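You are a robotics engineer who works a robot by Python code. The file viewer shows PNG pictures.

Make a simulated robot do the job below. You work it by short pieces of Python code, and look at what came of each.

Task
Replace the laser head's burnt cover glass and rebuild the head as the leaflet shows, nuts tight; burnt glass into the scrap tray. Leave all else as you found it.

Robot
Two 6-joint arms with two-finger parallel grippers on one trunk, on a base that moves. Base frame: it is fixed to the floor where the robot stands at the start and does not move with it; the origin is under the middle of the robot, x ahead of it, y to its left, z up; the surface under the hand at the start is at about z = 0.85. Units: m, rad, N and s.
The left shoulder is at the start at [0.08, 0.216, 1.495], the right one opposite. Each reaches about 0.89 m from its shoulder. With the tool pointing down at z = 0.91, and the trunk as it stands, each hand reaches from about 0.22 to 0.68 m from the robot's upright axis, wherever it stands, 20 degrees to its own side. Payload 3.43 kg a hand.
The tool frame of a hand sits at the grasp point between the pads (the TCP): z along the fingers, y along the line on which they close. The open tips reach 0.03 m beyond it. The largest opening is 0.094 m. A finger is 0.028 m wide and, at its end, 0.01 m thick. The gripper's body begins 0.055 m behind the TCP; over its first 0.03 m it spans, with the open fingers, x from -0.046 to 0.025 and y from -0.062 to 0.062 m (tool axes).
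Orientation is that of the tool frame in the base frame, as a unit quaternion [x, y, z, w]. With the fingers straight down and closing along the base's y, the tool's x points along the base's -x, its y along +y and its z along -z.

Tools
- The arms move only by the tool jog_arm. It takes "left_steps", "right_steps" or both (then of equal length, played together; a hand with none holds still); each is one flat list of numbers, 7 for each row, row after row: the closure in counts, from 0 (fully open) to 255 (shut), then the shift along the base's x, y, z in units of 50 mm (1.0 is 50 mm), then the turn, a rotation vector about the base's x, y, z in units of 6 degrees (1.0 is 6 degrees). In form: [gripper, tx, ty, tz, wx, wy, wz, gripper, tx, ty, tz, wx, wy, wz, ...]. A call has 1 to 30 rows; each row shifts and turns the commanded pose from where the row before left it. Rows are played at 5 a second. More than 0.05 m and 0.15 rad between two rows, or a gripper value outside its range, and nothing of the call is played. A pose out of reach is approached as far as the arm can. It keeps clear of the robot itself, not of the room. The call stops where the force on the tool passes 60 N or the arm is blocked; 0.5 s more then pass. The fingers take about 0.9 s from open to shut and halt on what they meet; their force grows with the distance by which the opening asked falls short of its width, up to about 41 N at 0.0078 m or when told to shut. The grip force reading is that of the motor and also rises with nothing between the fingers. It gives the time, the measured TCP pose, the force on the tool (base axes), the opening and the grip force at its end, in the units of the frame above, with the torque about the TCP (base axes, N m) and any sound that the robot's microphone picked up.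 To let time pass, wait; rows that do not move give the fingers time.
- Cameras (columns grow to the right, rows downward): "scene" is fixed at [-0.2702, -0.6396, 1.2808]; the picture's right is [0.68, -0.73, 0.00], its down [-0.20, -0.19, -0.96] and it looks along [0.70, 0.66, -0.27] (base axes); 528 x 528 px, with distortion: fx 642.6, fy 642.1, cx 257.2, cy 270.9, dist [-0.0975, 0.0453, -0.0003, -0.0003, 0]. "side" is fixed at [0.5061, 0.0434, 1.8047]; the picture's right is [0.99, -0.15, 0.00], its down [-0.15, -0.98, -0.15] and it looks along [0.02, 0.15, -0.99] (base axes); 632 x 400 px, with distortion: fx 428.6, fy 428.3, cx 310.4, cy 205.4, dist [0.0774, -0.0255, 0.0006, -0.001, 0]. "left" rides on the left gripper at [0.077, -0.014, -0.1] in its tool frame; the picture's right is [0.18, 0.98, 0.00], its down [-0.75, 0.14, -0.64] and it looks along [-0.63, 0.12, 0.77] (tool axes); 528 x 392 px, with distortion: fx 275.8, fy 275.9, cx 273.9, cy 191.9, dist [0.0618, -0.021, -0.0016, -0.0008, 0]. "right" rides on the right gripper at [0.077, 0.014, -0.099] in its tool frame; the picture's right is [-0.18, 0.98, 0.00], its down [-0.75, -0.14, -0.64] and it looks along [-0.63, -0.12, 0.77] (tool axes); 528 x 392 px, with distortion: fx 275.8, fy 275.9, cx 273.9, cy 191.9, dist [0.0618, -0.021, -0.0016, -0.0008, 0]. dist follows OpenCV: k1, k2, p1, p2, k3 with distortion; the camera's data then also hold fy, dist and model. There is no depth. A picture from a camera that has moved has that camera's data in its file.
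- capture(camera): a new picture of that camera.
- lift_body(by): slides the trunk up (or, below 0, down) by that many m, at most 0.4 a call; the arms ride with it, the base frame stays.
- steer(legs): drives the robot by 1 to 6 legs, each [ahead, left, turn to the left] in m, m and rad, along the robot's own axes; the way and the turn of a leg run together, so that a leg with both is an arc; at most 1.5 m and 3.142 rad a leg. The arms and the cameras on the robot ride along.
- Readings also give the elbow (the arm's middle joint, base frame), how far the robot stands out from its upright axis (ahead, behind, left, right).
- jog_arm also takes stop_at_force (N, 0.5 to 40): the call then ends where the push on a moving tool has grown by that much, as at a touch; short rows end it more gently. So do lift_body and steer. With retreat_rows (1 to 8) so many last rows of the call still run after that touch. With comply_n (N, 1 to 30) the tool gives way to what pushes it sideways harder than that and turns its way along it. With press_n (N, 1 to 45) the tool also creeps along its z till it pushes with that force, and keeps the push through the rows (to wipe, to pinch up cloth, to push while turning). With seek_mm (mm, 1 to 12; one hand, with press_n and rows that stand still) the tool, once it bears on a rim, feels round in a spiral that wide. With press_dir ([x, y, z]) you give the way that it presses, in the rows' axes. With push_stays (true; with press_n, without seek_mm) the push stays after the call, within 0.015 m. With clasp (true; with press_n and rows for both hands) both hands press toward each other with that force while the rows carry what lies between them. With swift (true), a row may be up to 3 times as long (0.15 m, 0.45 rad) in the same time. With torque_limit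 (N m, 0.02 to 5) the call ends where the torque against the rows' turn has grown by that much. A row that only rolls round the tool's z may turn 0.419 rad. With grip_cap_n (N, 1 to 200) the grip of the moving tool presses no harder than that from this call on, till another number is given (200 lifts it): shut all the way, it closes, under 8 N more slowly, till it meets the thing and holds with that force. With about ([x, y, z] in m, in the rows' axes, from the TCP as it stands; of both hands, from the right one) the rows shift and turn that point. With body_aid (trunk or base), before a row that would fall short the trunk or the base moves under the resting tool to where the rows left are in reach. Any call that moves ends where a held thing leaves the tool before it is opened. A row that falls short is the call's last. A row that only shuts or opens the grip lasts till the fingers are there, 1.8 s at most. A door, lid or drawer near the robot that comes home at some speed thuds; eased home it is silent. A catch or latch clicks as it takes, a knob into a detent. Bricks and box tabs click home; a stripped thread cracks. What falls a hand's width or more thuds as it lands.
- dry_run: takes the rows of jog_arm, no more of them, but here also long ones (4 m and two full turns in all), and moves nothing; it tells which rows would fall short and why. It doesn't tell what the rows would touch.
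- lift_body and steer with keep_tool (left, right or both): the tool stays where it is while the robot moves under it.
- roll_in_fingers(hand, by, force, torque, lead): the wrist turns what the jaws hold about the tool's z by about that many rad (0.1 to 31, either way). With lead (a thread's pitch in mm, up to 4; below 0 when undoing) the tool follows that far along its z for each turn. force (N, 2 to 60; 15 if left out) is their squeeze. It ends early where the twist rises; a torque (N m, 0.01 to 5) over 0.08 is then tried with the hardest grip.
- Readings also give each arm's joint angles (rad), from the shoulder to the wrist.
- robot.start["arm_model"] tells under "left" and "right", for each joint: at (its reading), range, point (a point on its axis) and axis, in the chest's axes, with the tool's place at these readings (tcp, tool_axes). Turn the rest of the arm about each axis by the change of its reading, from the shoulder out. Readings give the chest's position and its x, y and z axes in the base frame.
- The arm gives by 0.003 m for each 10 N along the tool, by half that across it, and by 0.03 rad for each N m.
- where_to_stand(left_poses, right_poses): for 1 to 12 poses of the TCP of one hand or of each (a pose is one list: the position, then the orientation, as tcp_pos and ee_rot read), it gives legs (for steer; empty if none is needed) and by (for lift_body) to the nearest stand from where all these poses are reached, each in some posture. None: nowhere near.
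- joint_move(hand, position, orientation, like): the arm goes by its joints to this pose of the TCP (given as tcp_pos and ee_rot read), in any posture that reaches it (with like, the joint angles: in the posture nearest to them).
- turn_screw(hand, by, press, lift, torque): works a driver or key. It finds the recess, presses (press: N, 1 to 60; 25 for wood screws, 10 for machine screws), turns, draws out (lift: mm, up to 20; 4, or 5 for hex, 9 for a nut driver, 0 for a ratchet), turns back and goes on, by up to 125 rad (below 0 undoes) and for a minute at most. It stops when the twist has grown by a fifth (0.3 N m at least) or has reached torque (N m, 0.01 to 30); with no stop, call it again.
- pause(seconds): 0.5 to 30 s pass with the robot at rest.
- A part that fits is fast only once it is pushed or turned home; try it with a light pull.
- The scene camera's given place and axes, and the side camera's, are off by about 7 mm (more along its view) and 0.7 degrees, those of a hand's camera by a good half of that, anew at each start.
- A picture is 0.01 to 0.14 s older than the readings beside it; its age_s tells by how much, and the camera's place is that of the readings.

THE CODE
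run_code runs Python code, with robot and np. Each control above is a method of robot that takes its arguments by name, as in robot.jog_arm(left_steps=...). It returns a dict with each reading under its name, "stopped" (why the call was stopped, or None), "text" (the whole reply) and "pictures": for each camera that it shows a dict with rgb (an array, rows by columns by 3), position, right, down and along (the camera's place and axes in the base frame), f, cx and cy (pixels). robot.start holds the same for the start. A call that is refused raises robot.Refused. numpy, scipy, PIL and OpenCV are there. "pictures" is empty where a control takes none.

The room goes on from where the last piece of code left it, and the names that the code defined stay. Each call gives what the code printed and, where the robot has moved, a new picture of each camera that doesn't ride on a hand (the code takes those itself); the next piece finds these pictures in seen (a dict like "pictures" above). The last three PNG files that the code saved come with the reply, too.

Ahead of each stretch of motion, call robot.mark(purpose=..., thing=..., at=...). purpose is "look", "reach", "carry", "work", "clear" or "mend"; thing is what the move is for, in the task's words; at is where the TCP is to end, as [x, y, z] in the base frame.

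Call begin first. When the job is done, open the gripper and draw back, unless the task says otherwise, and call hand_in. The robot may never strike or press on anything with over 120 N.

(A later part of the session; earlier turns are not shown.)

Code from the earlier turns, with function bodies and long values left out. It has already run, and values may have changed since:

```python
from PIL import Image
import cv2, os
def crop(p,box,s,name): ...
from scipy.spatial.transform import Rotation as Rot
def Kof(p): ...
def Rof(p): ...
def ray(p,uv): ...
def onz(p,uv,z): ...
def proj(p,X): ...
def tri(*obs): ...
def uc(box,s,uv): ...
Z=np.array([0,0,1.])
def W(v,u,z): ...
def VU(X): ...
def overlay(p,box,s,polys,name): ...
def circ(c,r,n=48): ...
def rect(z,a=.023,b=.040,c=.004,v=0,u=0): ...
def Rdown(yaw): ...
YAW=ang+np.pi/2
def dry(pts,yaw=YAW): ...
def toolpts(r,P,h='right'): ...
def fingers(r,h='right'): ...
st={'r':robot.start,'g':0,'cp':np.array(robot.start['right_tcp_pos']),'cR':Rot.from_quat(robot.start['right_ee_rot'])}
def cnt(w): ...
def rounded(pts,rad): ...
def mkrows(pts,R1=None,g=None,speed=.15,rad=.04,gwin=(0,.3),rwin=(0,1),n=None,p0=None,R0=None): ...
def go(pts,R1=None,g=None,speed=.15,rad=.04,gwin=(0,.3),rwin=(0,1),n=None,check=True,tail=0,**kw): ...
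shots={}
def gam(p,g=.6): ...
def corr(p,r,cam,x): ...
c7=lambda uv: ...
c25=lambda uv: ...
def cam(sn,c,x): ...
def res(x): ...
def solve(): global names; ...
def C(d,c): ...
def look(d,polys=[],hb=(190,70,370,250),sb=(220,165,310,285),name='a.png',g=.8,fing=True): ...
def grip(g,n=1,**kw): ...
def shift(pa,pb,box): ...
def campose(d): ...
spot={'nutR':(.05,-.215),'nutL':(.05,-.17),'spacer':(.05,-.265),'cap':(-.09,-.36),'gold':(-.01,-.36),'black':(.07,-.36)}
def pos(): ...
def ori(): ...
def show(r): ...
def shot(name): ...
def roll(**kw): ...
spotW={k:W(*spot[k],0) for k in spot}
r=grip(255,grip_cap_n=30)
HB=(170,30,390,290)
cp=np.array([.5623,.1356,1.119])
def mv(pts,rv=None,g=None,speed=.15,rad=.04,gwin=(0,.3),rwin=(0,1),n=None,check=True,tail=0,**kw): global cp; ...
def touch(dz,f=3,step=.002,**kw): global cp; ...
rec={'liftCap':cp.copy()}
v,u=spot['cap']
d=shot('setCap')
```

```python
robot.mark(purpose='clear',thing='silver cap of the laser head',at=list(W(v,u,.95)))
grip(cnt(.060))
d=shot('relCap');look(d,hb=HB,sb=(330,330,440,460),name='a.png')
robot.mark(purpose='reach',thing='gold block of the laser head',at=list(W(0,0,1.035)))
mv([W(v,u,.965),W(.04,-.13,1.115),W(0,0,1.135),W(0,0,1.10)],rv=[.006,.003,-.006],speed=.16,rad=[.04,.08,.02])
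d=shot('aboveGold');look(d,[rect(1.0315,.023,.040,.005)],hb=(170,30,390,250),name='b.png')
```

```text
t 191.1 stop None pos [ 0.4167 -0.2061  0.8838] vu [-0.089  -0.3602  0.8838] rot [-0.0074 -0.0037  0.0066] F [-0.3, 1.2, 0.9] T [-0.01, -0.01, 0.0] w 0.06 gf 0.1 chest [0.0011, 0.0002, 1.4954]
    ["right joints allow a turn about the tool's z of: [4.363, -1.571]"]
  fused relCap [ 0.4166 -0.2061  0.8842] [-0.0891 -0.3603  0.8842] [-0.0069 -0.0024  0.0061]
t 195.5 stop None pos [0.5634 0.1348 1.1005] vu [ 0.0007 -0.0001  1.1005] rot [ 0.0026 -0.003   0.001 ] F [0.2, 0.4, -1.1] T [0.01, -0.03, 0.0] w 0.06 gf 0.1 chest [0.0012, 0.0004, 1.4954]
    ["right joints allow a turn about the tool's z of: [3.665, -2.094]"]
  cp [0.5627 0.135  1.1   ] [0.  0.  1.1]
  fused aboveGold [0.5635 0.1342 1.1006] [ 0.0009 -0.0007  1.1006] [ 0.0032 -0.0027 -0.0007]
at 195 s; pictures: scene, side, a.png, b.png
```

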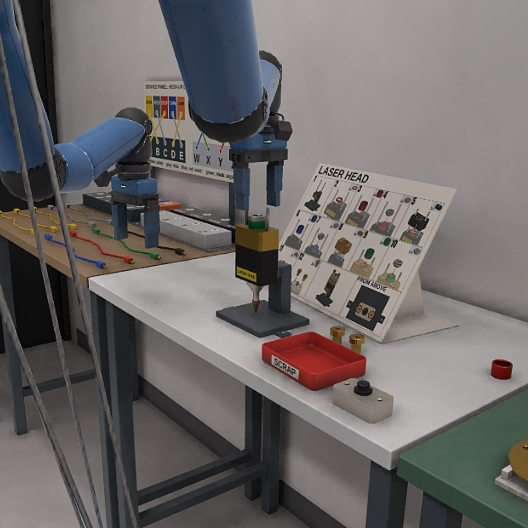

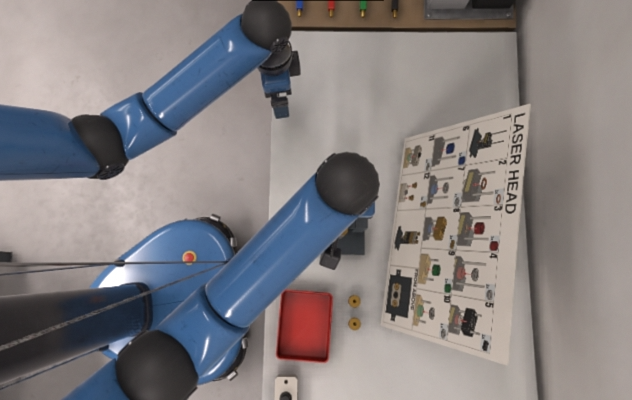

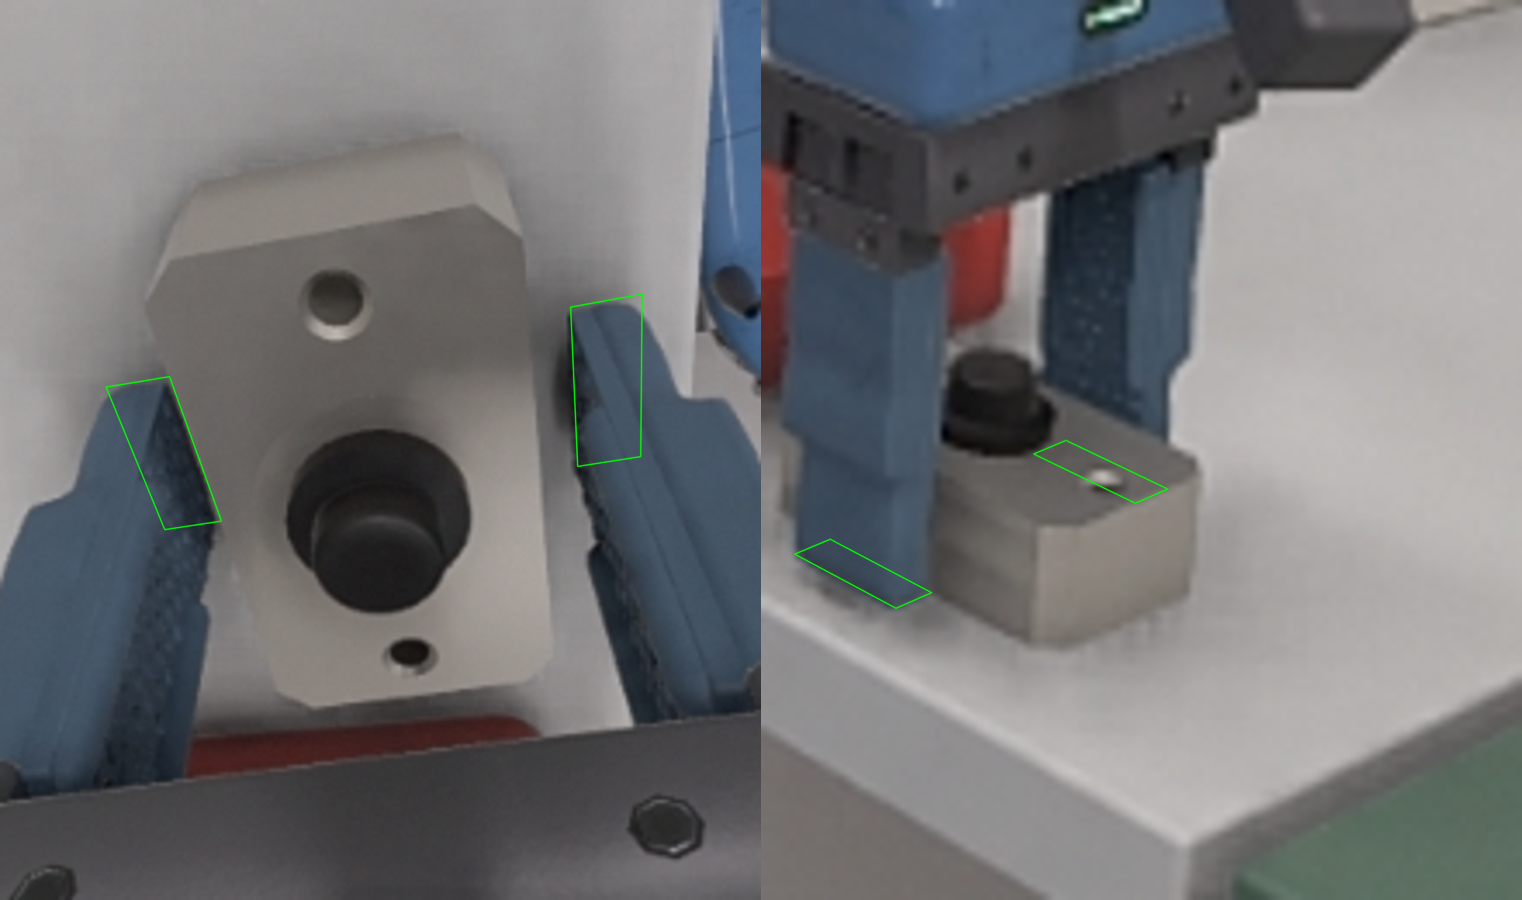

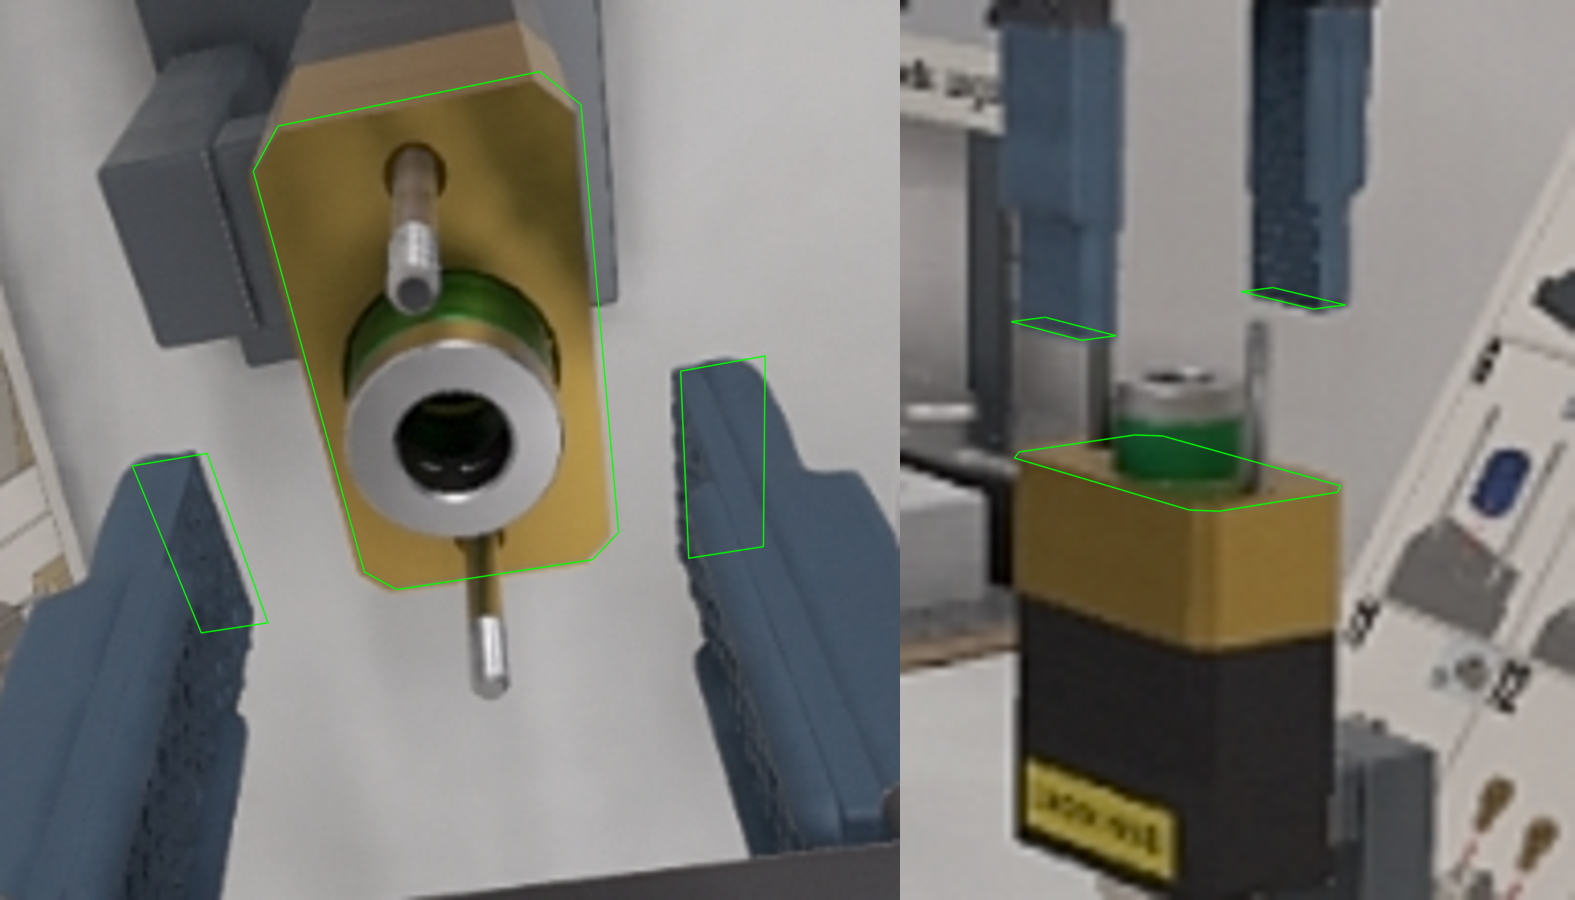

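```python
mv([W(0,0,1.036)],speed=.07,check=False)
d=shot('atGold')
r=grip(255,grip_cap_n=30)
d=shot('gripGold');rec['gripGold']=cp.copy();look(d,hb=HB,name='a.png')
robot.mark(purpose='carry',thing='gold block with green lens and spacer',at=list(W(*spot['gold'],.888)))
if np.linalg.norm(r['right_contact_force'])<6:
    mv([cp+.085*Z],g=255,n=14,check=False,stop_at_force=12)
    d=shot('liftGold');rec['liftGold']=cp.copy();look(d,hb=HB,name='b.png')
```

```text
t 196.9 stop None pos [0.5636 0.1354 1.035 ] vu [0.0008 0.0005 1.035 ] rot [ 0.0026 -0.003   0.001 ] F [0.9, 0.4, 0.5] T [0.0, 0.03, -0.03] w 0.06 gf 0.2 chest [0.0011, 0.0005, 1.4955]
    ["right joints allow a turn about the tool's z of: [3.665, -2.094]"]
  cp [0.5627 0.135  1.036 ] [0.    0.    1.036]
  fused atGold [0.564  0.1353 1.035 ] [0.0012 0.0005 1.035 ] [ 0.0033 -0.0032 -0.0014]
t 197.7 stop None pos [0.5634 0.1356 1.0352] vu [0.0006 0.0007 1.0352] rot [ 0.0026 -0.003   0.001 ] F [-0.4, -0.2, -0.3] T [0.07, -0.08, -0.01] w 0.0502 gf 27.9 chest [0.0009, 0.0005, 1.4954]
    ["right joints allow a turn about the tool's z of: [3.665, -2.094]"]
  fused gripGold [0.5632 0.1357 1.0353] [0.0004 0.0008 1.0353] [ 0.0036 -0.0021 -0.0013]
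t 202.0 stop None pos [0.5633 0.1353 1.1211] vu [0.0005 0.0004 1.1211] rot [ 0.0041 -0.0018  0.001 ] F [-0.3, 0.1, -3.4] T [0.0, 0.03, 0.01] w 0.0502 gf 24.8 chest [0.0016, 0.0006, 1.4954]
    ["right joints allow a turn about the tool's z of: [3.665, -2.094]"]
  cp [0.5627 0.135  1.121 ] [0.    0.    1.121]
  fused liftGold [0.5635 0.1357 1.1206] [0.0007 0.0008 1.1206] [ 0.0035 -0.0008 -0.0011]
at 202 s; pictures: scene, side, a.png, b.png
```

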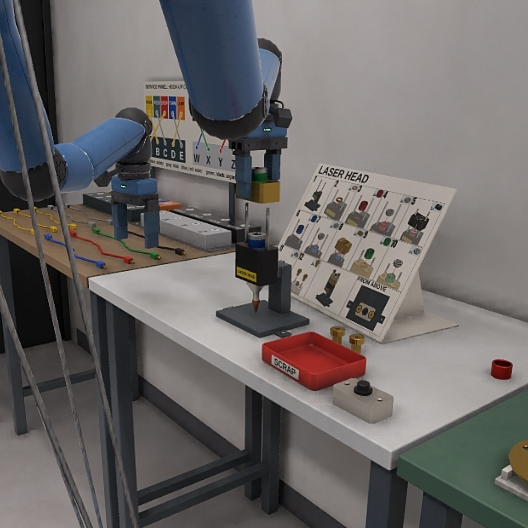

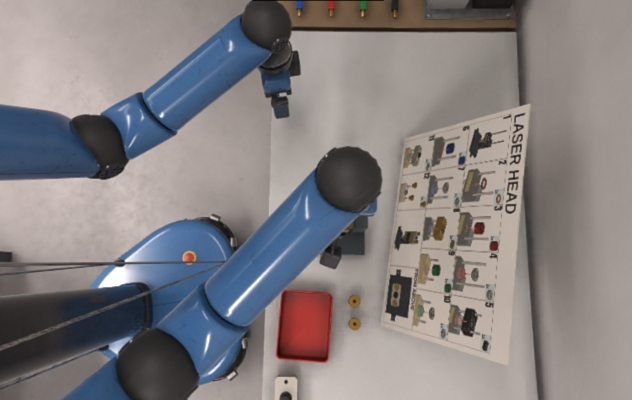

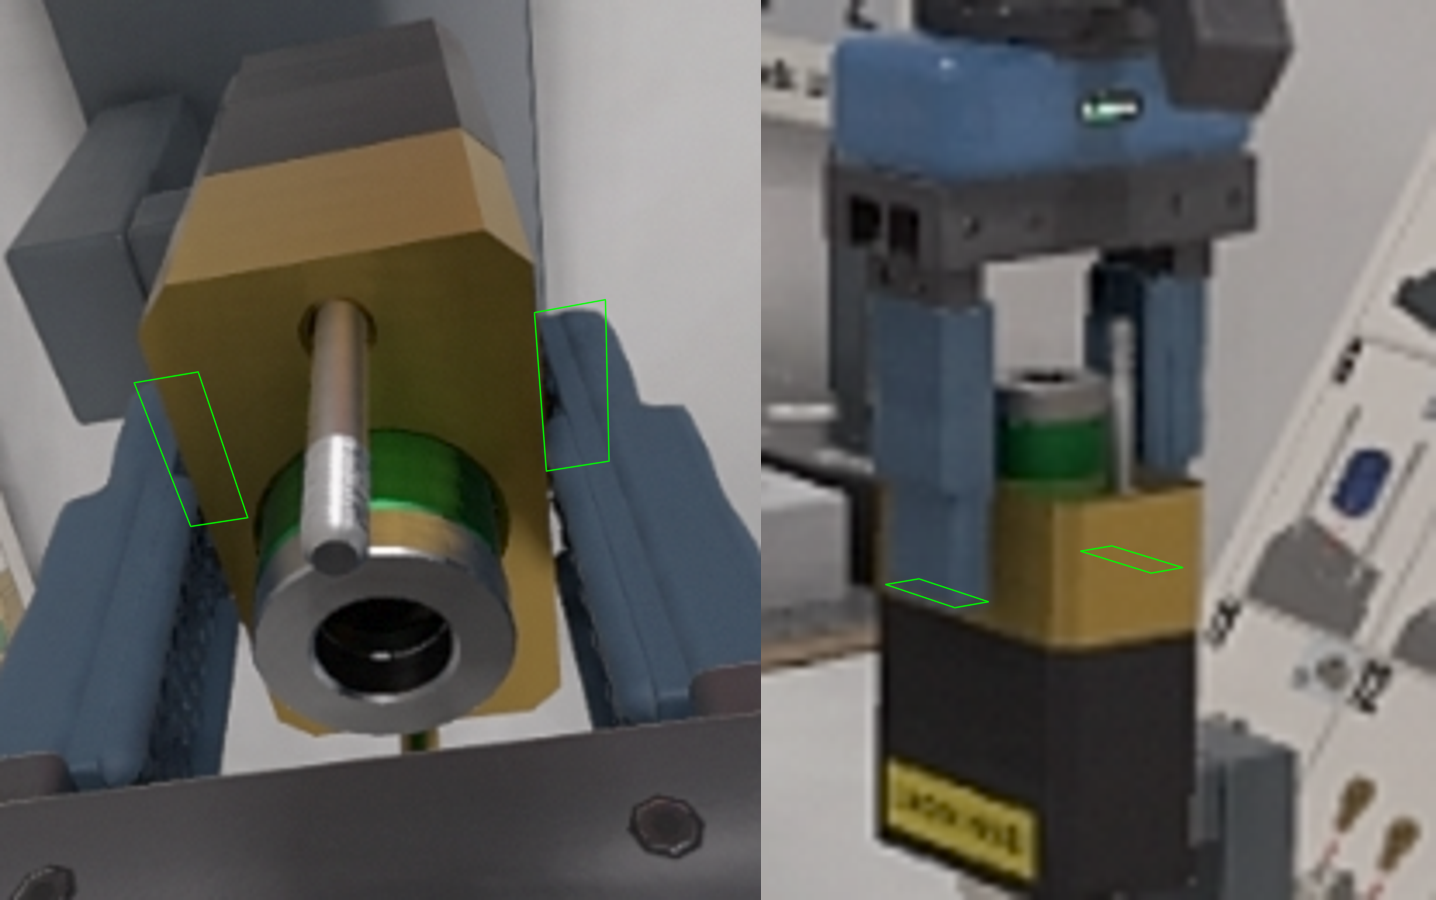

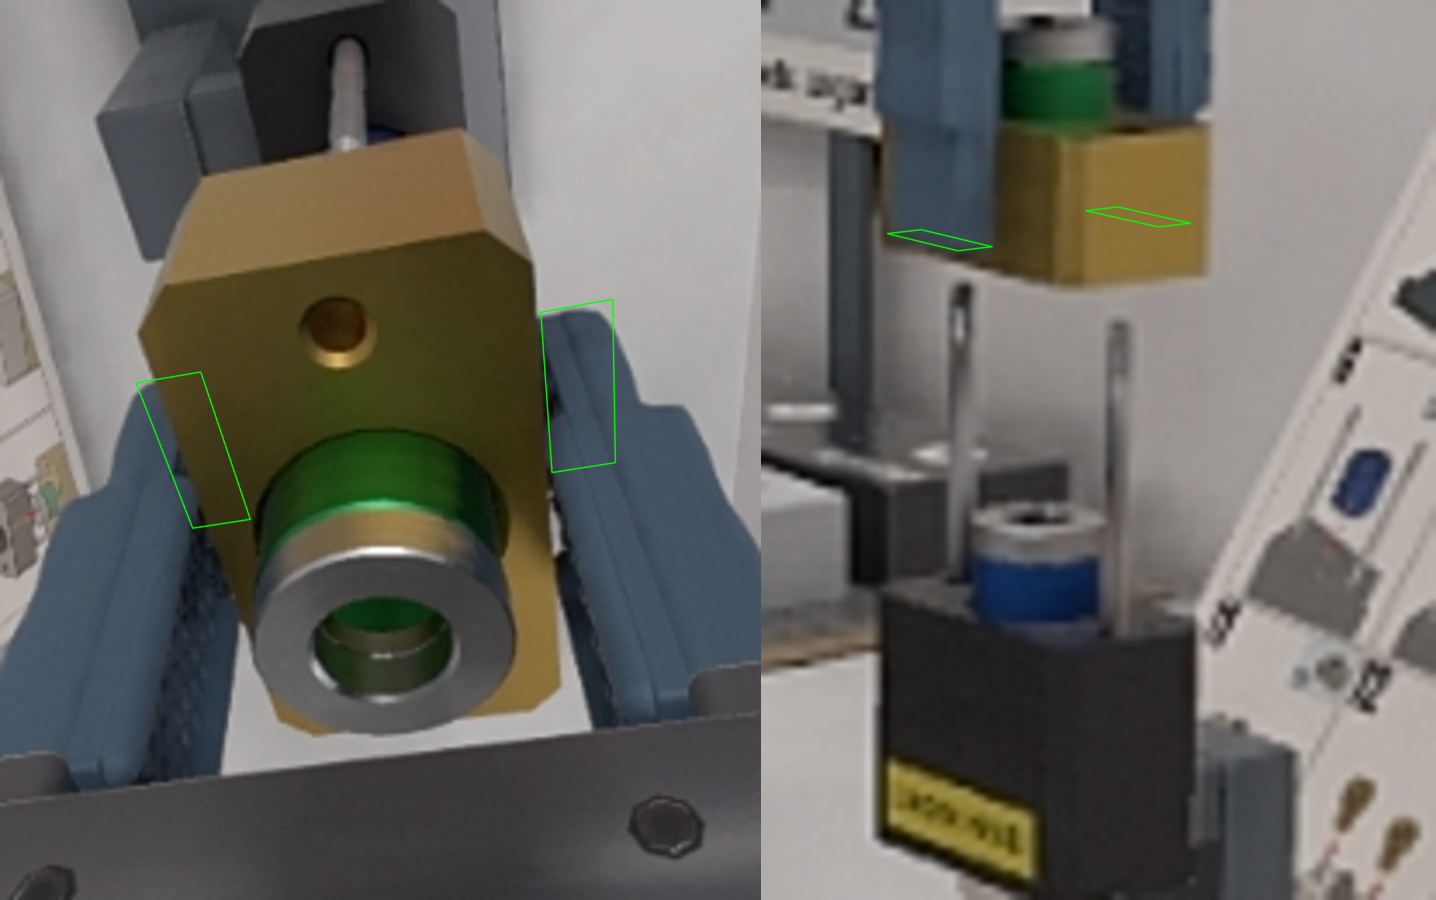

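```python
def reg(pa,pb,box,init=(0,0),mode='grad',search=8):
    def f(p):
        g=cv2.GaussianBlur(p['rgb'].astype(np.float32),(0,0),.7)
        if mode!='grad': return g
        return np.sqrt(np.sqrt((cv2.Sobel(g,cv2.CV_32F,1,0)**2+cv2.Sobel(g,cv2.CV_32F,0,1)**2).sum(2)))
    a,b=f(pa),f(pb); x0,y0,x1,y1=box; s=search; k=8; ix,iy=int(init[0]),int(init[1])
    b=cv2.copyMakeBorder(b,40,40,40,40,cv2.BORDER_REPLICATE)
    T=cv2.resize(a[y0:y1,x0:x1],None,fx=k,fy=k,interpolation=cv2.INTER_CUBIC)
    I=cv2.resize(b[40+y0-s+iy:40+y1+s+iy,40+x0-s+ix:40+x1+s+ix],None,fx=k,fy=k,interpolation=cv2.INTER_CUBIC)
    m=cv2.matchTemplate(I,T,cv2.TM_CCOEFF_NORMED); _,mx,_,l=cv2.minMaxLoc(m)
    return np.array([l[0]/k-s+ix,l[1]/k-s+iy,round(mx,2)])
for b in [(205,100,235,135),(300,85,330,115),(250,195,315,240)]:
    print(reg(shots['gripGold']['right'],shots['liftGold']['right'],b))
a=overlay(gam(shots['aboveGold']['scene']),(225,160,295,220),10,[],None);b=overlay(gam(shots['liftGold']['scene']),(225,150,295,210),10,[],None)
Image.fromarray(np.hstack([a,b])).save('a.png')
```

```text
[ 0.25  -0.125  0.75 ]
[-0.75  -0.375  0.68 ]
[-0.125  0.     0.92 ]
at 202 s; pictures: a.png
```

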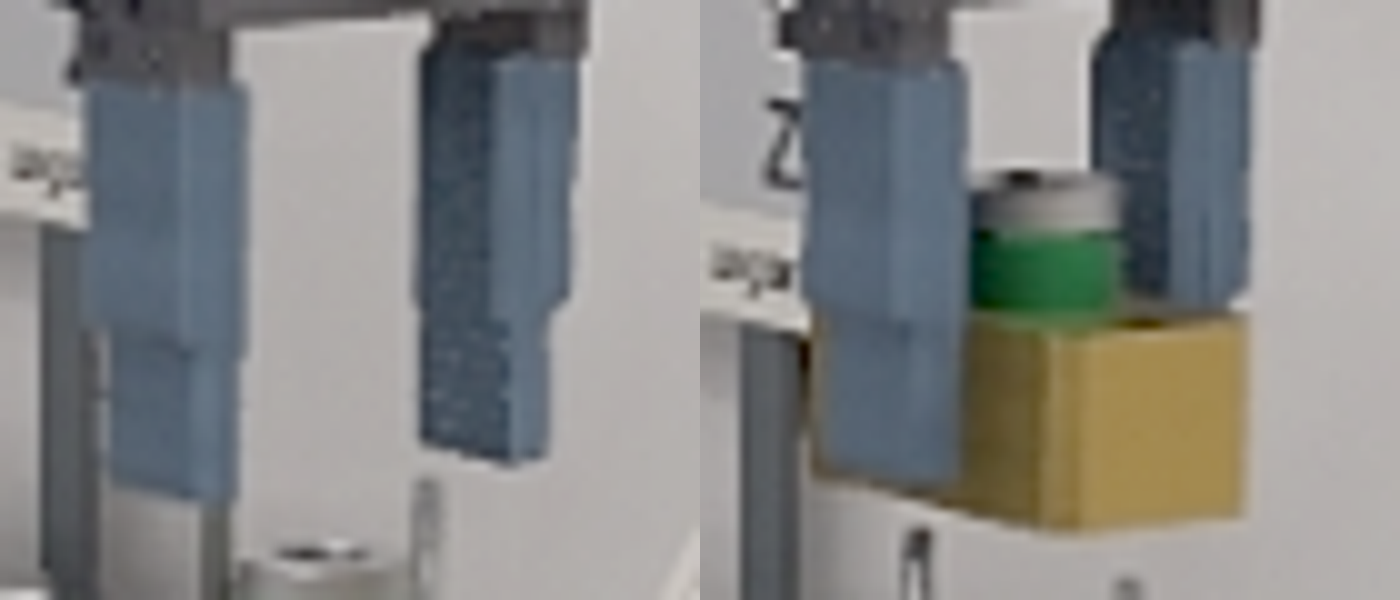

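```python
v,u=spot['gold']
robot.mark(purpose='carry',thing='gold block with green lens and spacer',at=list(W(v,u,.886)))
mv([W(.01,-.03,1.128),W(.04,-.14,1.11),W(v,u,.975),W(v,u,.893)],g=255,speed=.11,rad=[.03,.08,.045])
touch(-.014,5)
d=shot('setGold');rec['setGold']=cp.copy();look(d,hb=HB,sb=(350,310,460,440),name='a.png')
```

```text
t 206.8 stop None pos [ 0.4961 -0.2185  0.8916] vu [-0.0086 -0.3596  0.8916] rot [ 0.0041 -0.0018  0.001 ] F [-0.2, -0.7, -4.1] T [-0.01, -0.03, 0.0] w 0.0502 gf 24.9 chest [0.0014, 0.0003, 1.4954]
    ["right joints allow a turn about the tool's z of: [4.363, -1.571]"]
  cp [ 0.4947 -0.2187  0.893 ] [-0.01  -0.36   0.893]
t 208.6 stop stopped in row 7 (right hand): the force on the tool changed by as much as was asked; the commanded pose now lies on the row's line, as far along as the tool got pos [ 0.4966 -0.2179  0.8855] vu [-0.0082 -0.3589  0.8855] rot [ 0.0026 -0.003   0.001 ] F [-0.1, -0.6, -2.8] T [0.02, -0.08, 0.01] w 0.0502 gf 24.7 chest [0.0015, 0.0002, 1.4954]
    ["right joints allow a turn about the tool's z of: [4.363, -1.571]", "stopped in row 7 (right hand): the force on the tool changed by as much as was asked; the commanded pose now lies on the row's line, as far along as the tool got"]
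  cp [ 0.4947 -0.2187  0.8855] [-0.01   -0.36    0.8855]
  fused setGold [ 0.4963 -0.2185  0.8859] [-0.0084 -0.3596  0.8859] [ 0.0028 -0.0027 -0.0004]
at 209 s; pictures: scene, side, a.png
```

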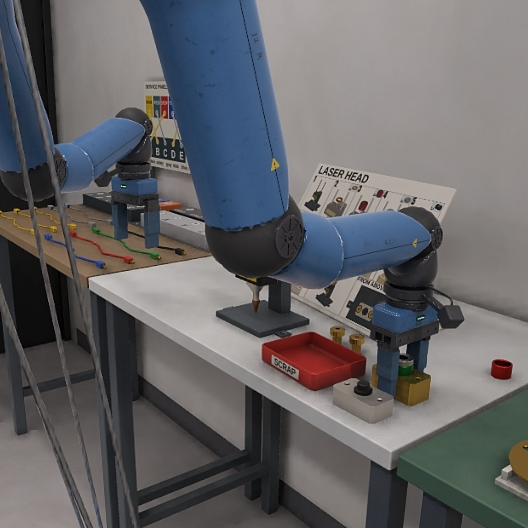

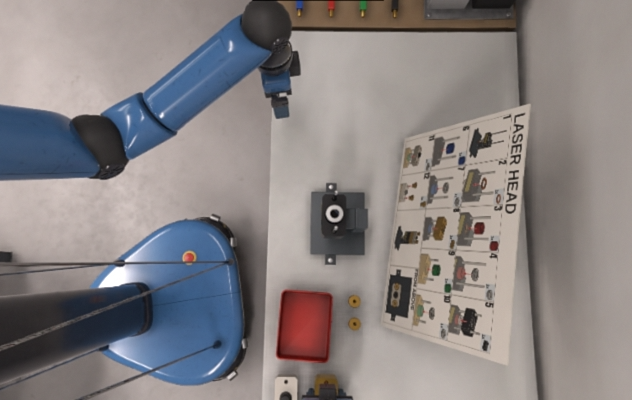

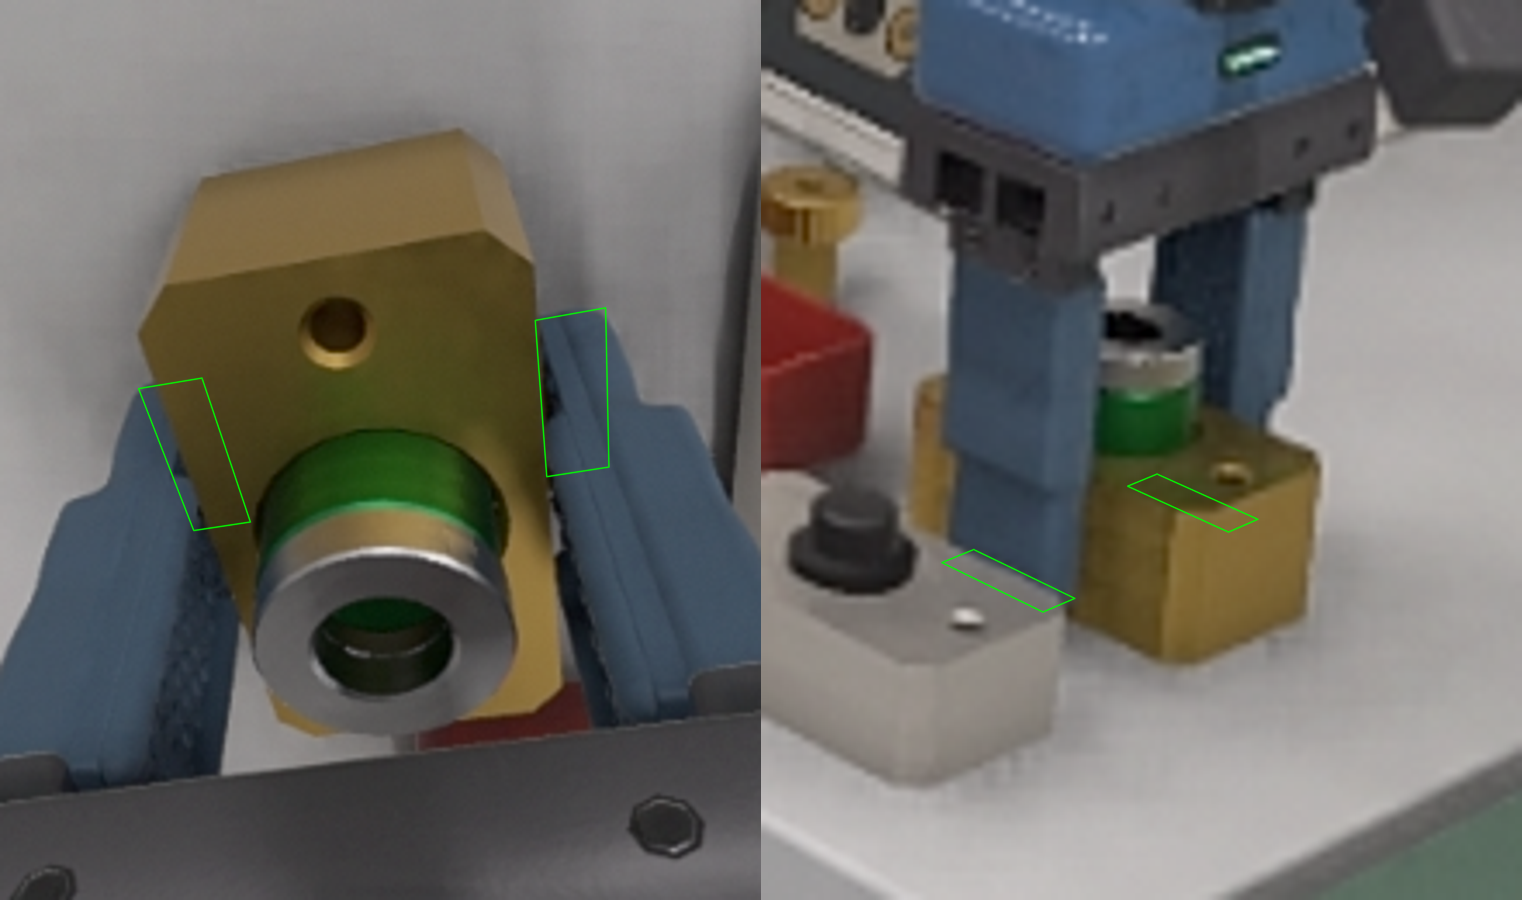

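```python
ims=[]
for k,box in (('offR',(240,115,315,205)),('offL2',(210,110,285,200))):
    d=shots[k];r=d['r']
    P=[toolpts(r,[(-.025,-.022,z),(-.046,-.022,z),(-.046,.022,z),(-.025,.022,z)]) for z in (-.055,-.07,-.085,-.1)]
    ims+=[np.vstack([overlay(gam(C(d,'scene'),.55),box,6,P+fingers(r)[:2],None),overlay(gam(C(d,'scene'),.55),box,6,[],None)])]
Image.fromarray(np.hstack(ims)).save('a.png')
crop(gam(shots['offR']['scene'],.55),(245,120,310,175),16,'b.png')
p=robot.capture(camera='left')['pictures']['left']
a=overlay(gam(shots['setR']['side'],.6),(325,295,400,365),10,[],None);b=overlay(gam(shots['setL']['side'],.6),(325,270,400,340),10,[],None)
Image.fromarray(np.hstack([a,b])).save('c.png')
```

```text
at 209 s; pictures: a.png, b.png, c.png
```

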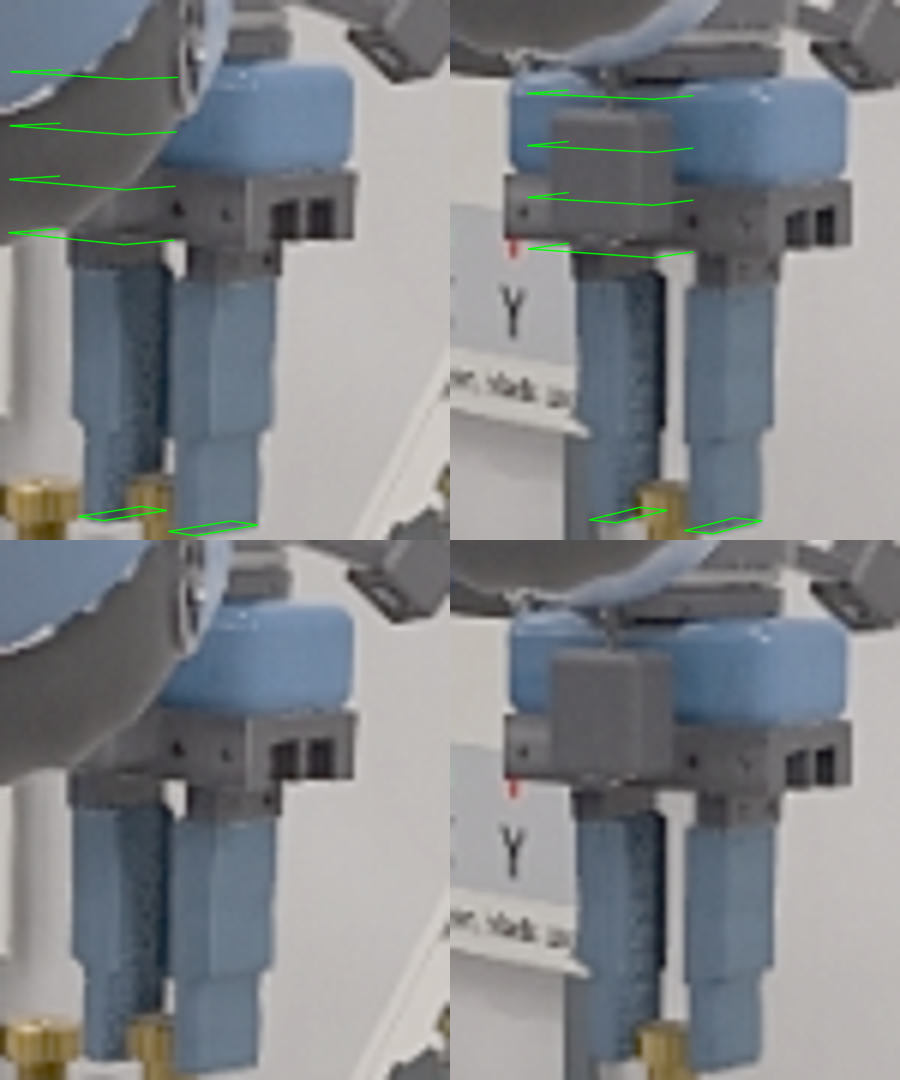

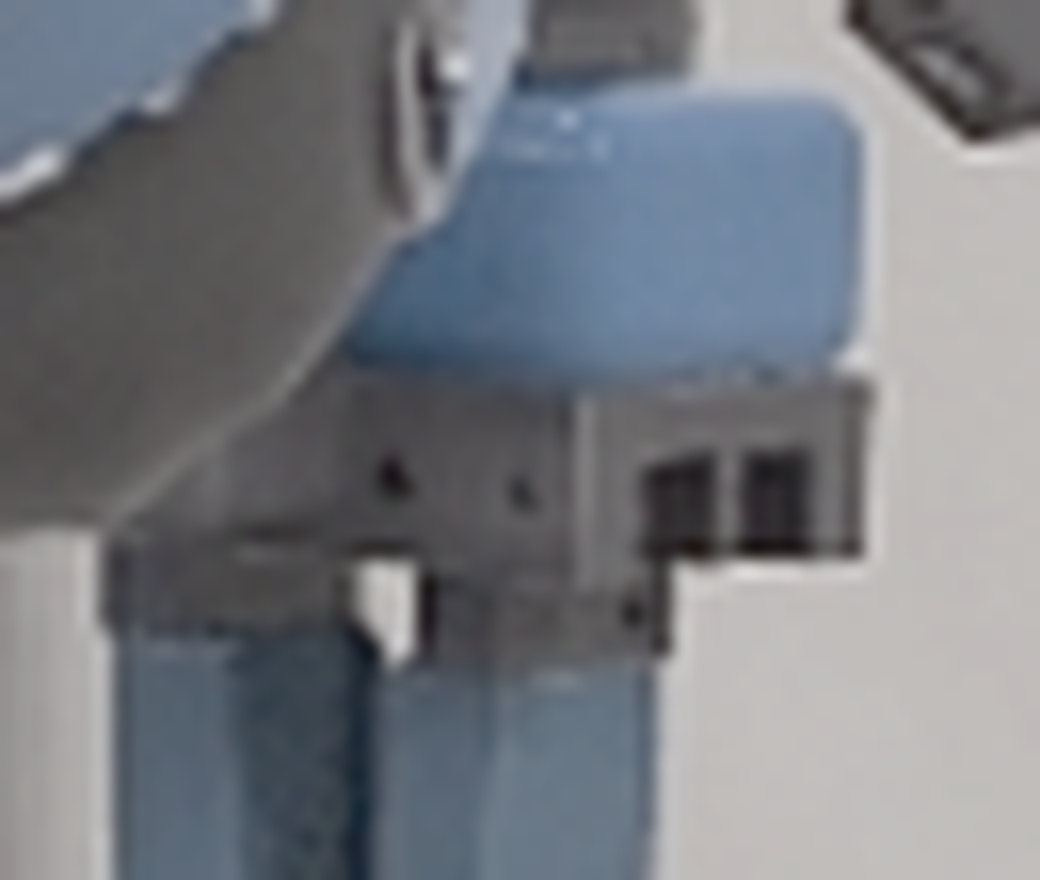

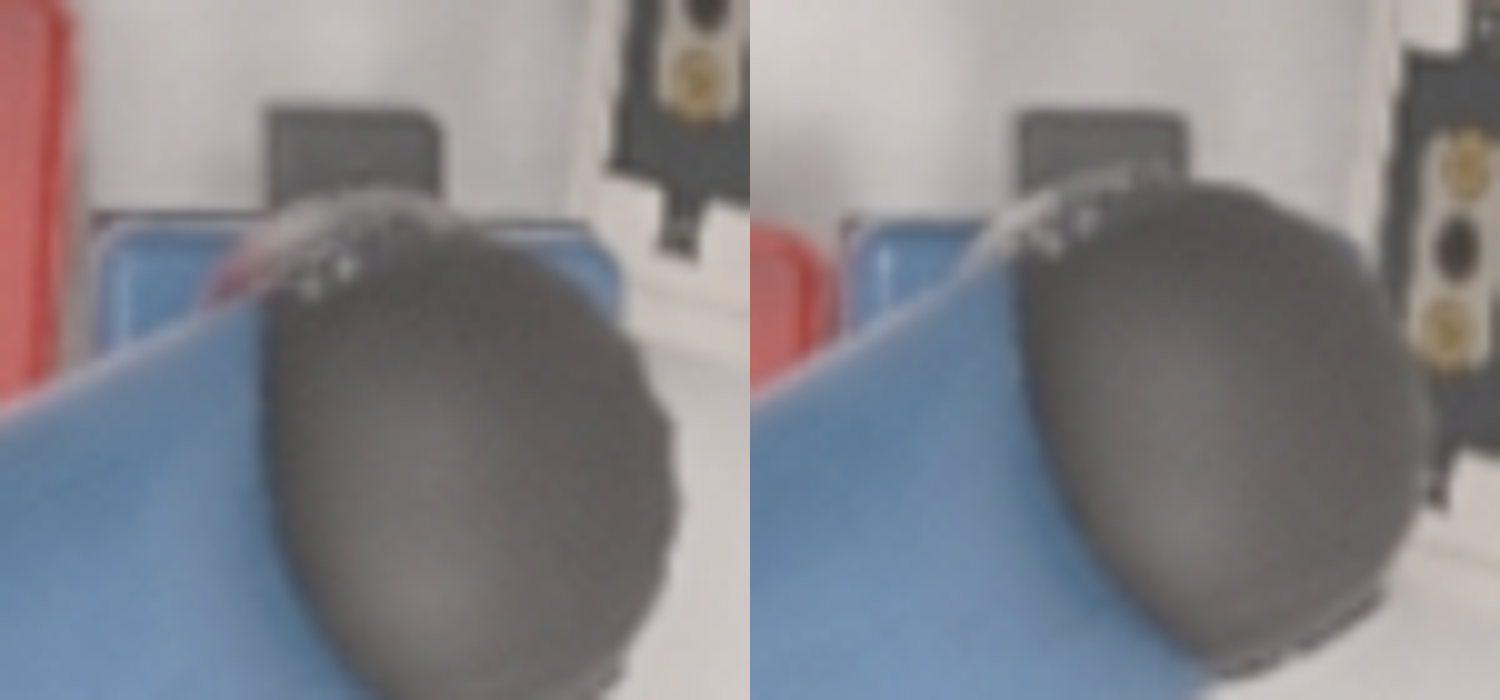

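```python
robot.mark(purpose='clear',thing='gold block with green lens and spacer',at=list(W(v,u,.96)))
grip(cnt(.062))
d=shot('relGold');look(d,hb=HB,sb=(350,310,460,440),name='a.png')
robot.mark(purpose='reach',thing='black block of the laser head',at=list(W(0,0,1.017)))
mv([W(v,u,.985),W(.045,-.13,1.115),W(0,0,1.135),W(0,0,1.045)],speed=.16,rad=[.04,.08,.025])
d=shot('aboveBlack');look(d,[rect(.9975,.023,.040,.005),rect(.9625,.023,.040,.005)],hb=(170,10,390,290),name='b.png',g=.6)
```

```text
t 209.4 stop None pos [ 0.4952 -0.2182  0.8854] vu [-0.0095 -0.3595  0.8854] rot [ 0.0026 -0.003   0.001 ] F [0.1, -0.3, 0.3] T [0.04, -0.03, 0.03] w 0.0622 gf 0.0 chest [0.0012, 0.0003, 1.4954]
    ["right joints allow a turn about the tool's z of: [4.363, -1.571]"]
  fused relGold [ 0.4952 -0.2186  0.8853] [-0.0095 -0.3598  0.8853] [ 0.0027 -0.002  -0.0008]
t 213.5 stop None pos [0.5643 0.1351 1.0439] vu [0.0016 0.0004 1.0439] rot [ 0.0026 -0.003   0.001 ] F [-0.7, 0.2, 0.4] T [0.03, 0.03, 0.0] w 0.0622 gf 0.0 chest [0.0011, 0.0003, 1.4954]
    ["right joints allow a turn about the tool's z of: [3.665, -2.094]"]
  cp [0.5627 0.135  1.045 ] [0.    0.    1.045]
  fused aboveBlack [0.564  0.1344 1.0446] [ 0.0014 -0.0004  1.0446] [ 0.0027 -0.0036 -0.0002]
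at 213 s; pictures: scene, side, a.png, b.png
```

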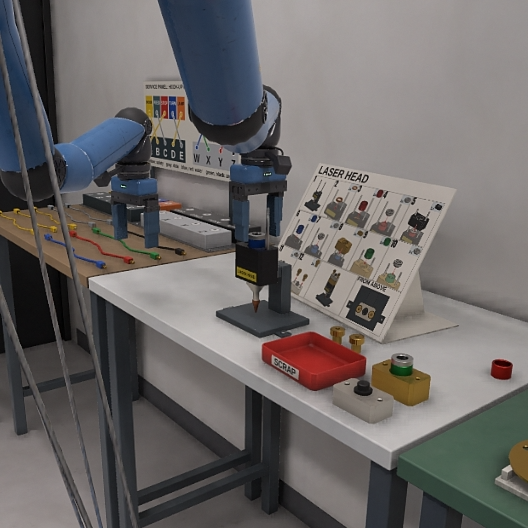

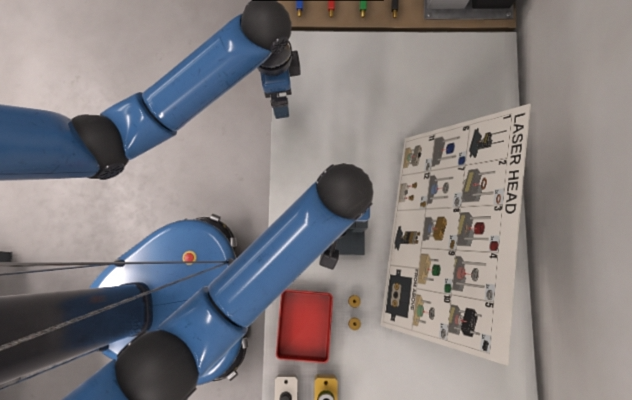

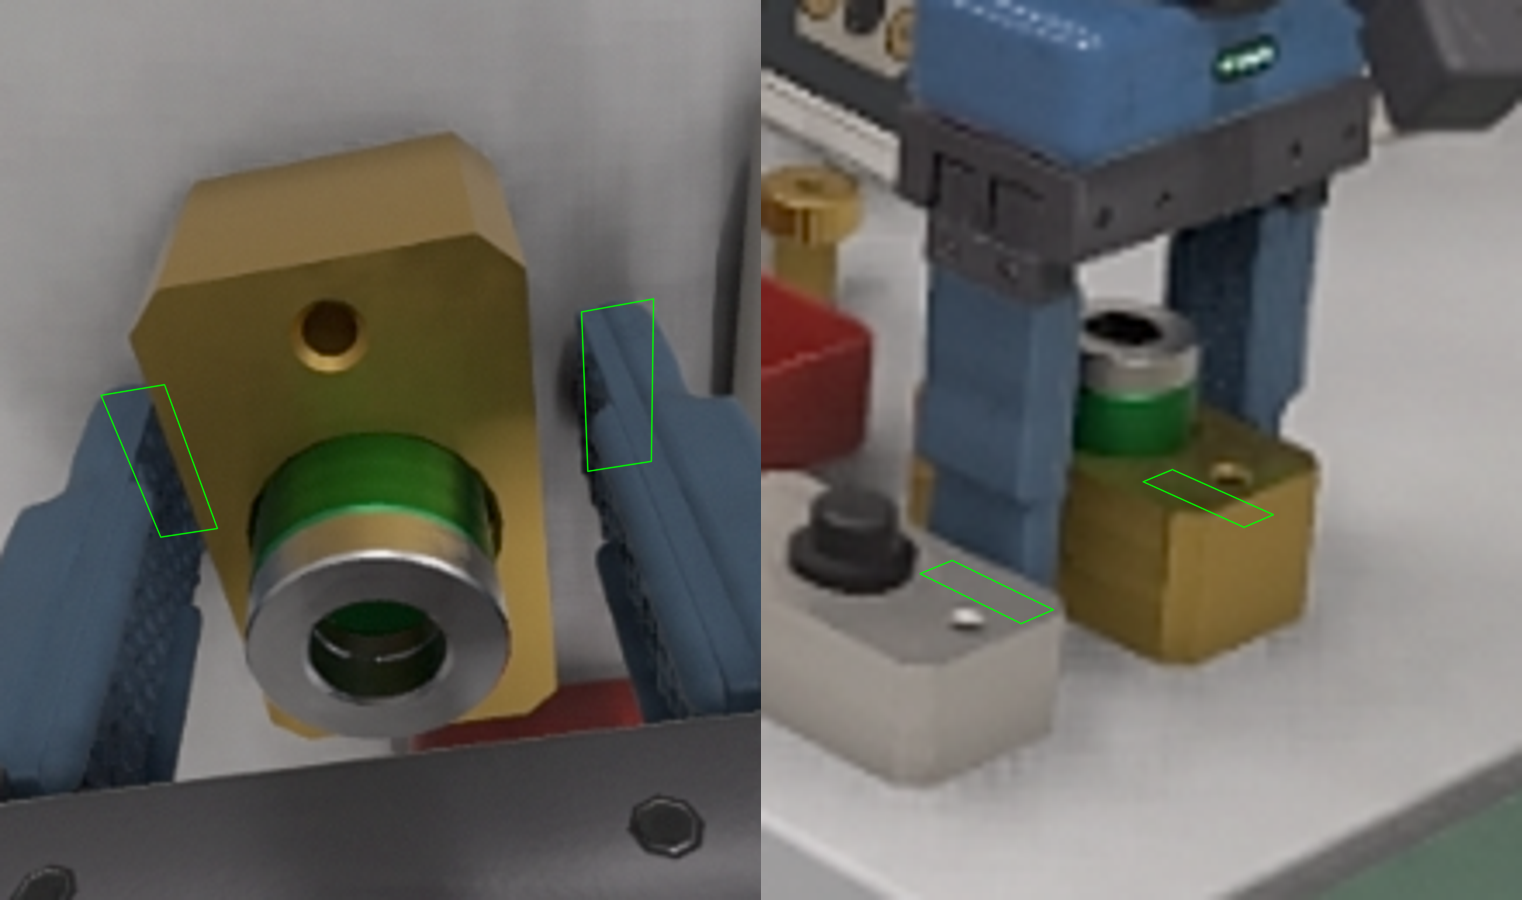

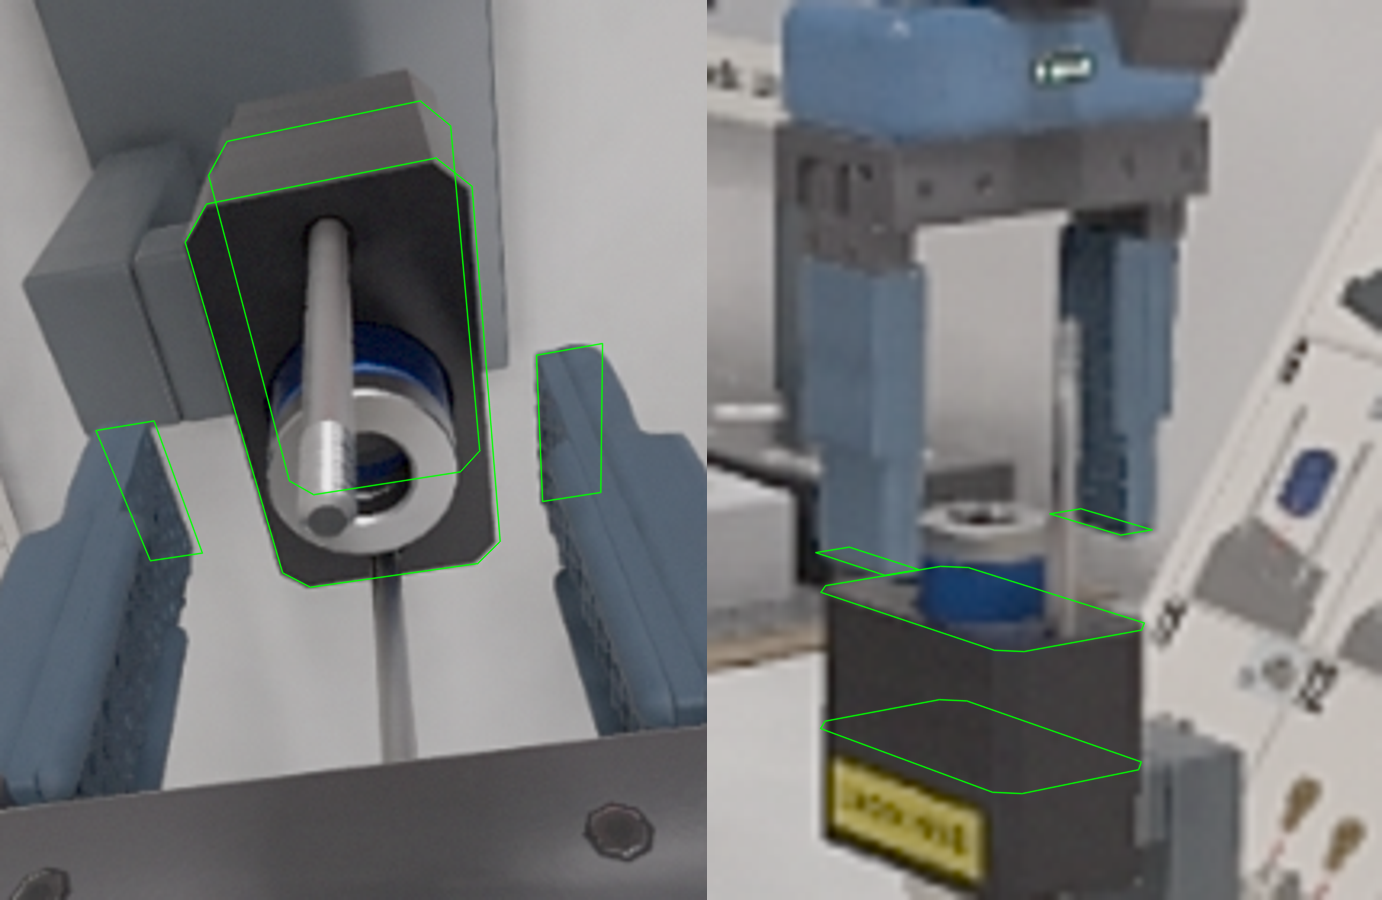

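```python
r=mv([W(0,0,1.0175)],n=7,check=False,stop_at_force=4)
d=shot('atBlack')
if not r['stopped']:
    r=grip(255,grip_cap_n=35)
    d=shot('gripBlack');rec['gripBlack']=cp.copy();look(d,hb=HB,name='a.png',g=.6)
    robot.mark(purpose='carry',thing='black block with blue lens and spacer',at=list(W(*spot['black'],.902)))
    if np.linalg.norm(r['right_contact_force'])<6 and r['right_width']>.043:
        mv([cp+.12*Z],g=255,n=16,check=False,stop_at_force=12)
        d=shot('liftBlack');rec['liftBlack']=cp.copy();look(d,hb=HB,name='b.png',g=.6)
```

```text
t 215.3 stop None pos [0.5642 0.1346 1.0177] vu [ 0.0015 -0.0002  1.0177] rot [ 0.0026 -0.003   0.001 ] F [0.2, 0.4, 0.5] T [-0.05, 0.01, -0.01] w 0.0622 gf 0.0 chest [0.0012, 0.0005, 1.4954]
    ["right joints allow a turn about the tool's z of: [3.665, -2.094]"]
  cp [0.5627 0.135  1.0175] [0.     0.     1.0175]
  fused atBlack [0.5637 0.1344 1.0181] [ 0.001  -0.0004  1.0181] [ 0.0032 -0.0028 -0.002 ]
t 216.5 stop None pos [0.563  0.1356 1.0171] vu [0.0002 0.0006 1.0171] rot [0.0015 0.0013 0.001 ] F [-3.6, -0.3, -0.8] T [0.03, 0.02, -0.05] w 0.046 gf 32.6 chest [-0.0016, -0.0011, 1.494]
    ["right joints allow a turn about the tool's z of: [3.665, -2.094]"]
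  fused gripBlack [0.5626 0.1358 1.0176] [-0.0003  0.0007  1.0176] [ 0.0022  0.0024 -0.0006]
t 222.0 stop None pos [0.5631 0.1349 1.1374] vu [ 0.0004 -0.      1.1374] rot [ 0.0028 -0.0002  0.001 ] F [-0.7, 0.2, -2.8] T [0.0, 0.0, -0.01] w 0.046 gf 32.8 chest [0.001, -0.0006, 1.495]
    ["right joints allow a turn about the tool's z of: [3.665, -2.094]"]
  cp [0.5627 0.135  1.1375] [0.     0.     1.1375]
  fused liftBlack [0.5633 0.1341 1.1371] [ 0.0008 -0.0008  1.1371] [ 0.0029  0.0005 -0.0007]
at 222 s; pictures: scene, side, a.png, b.png
```

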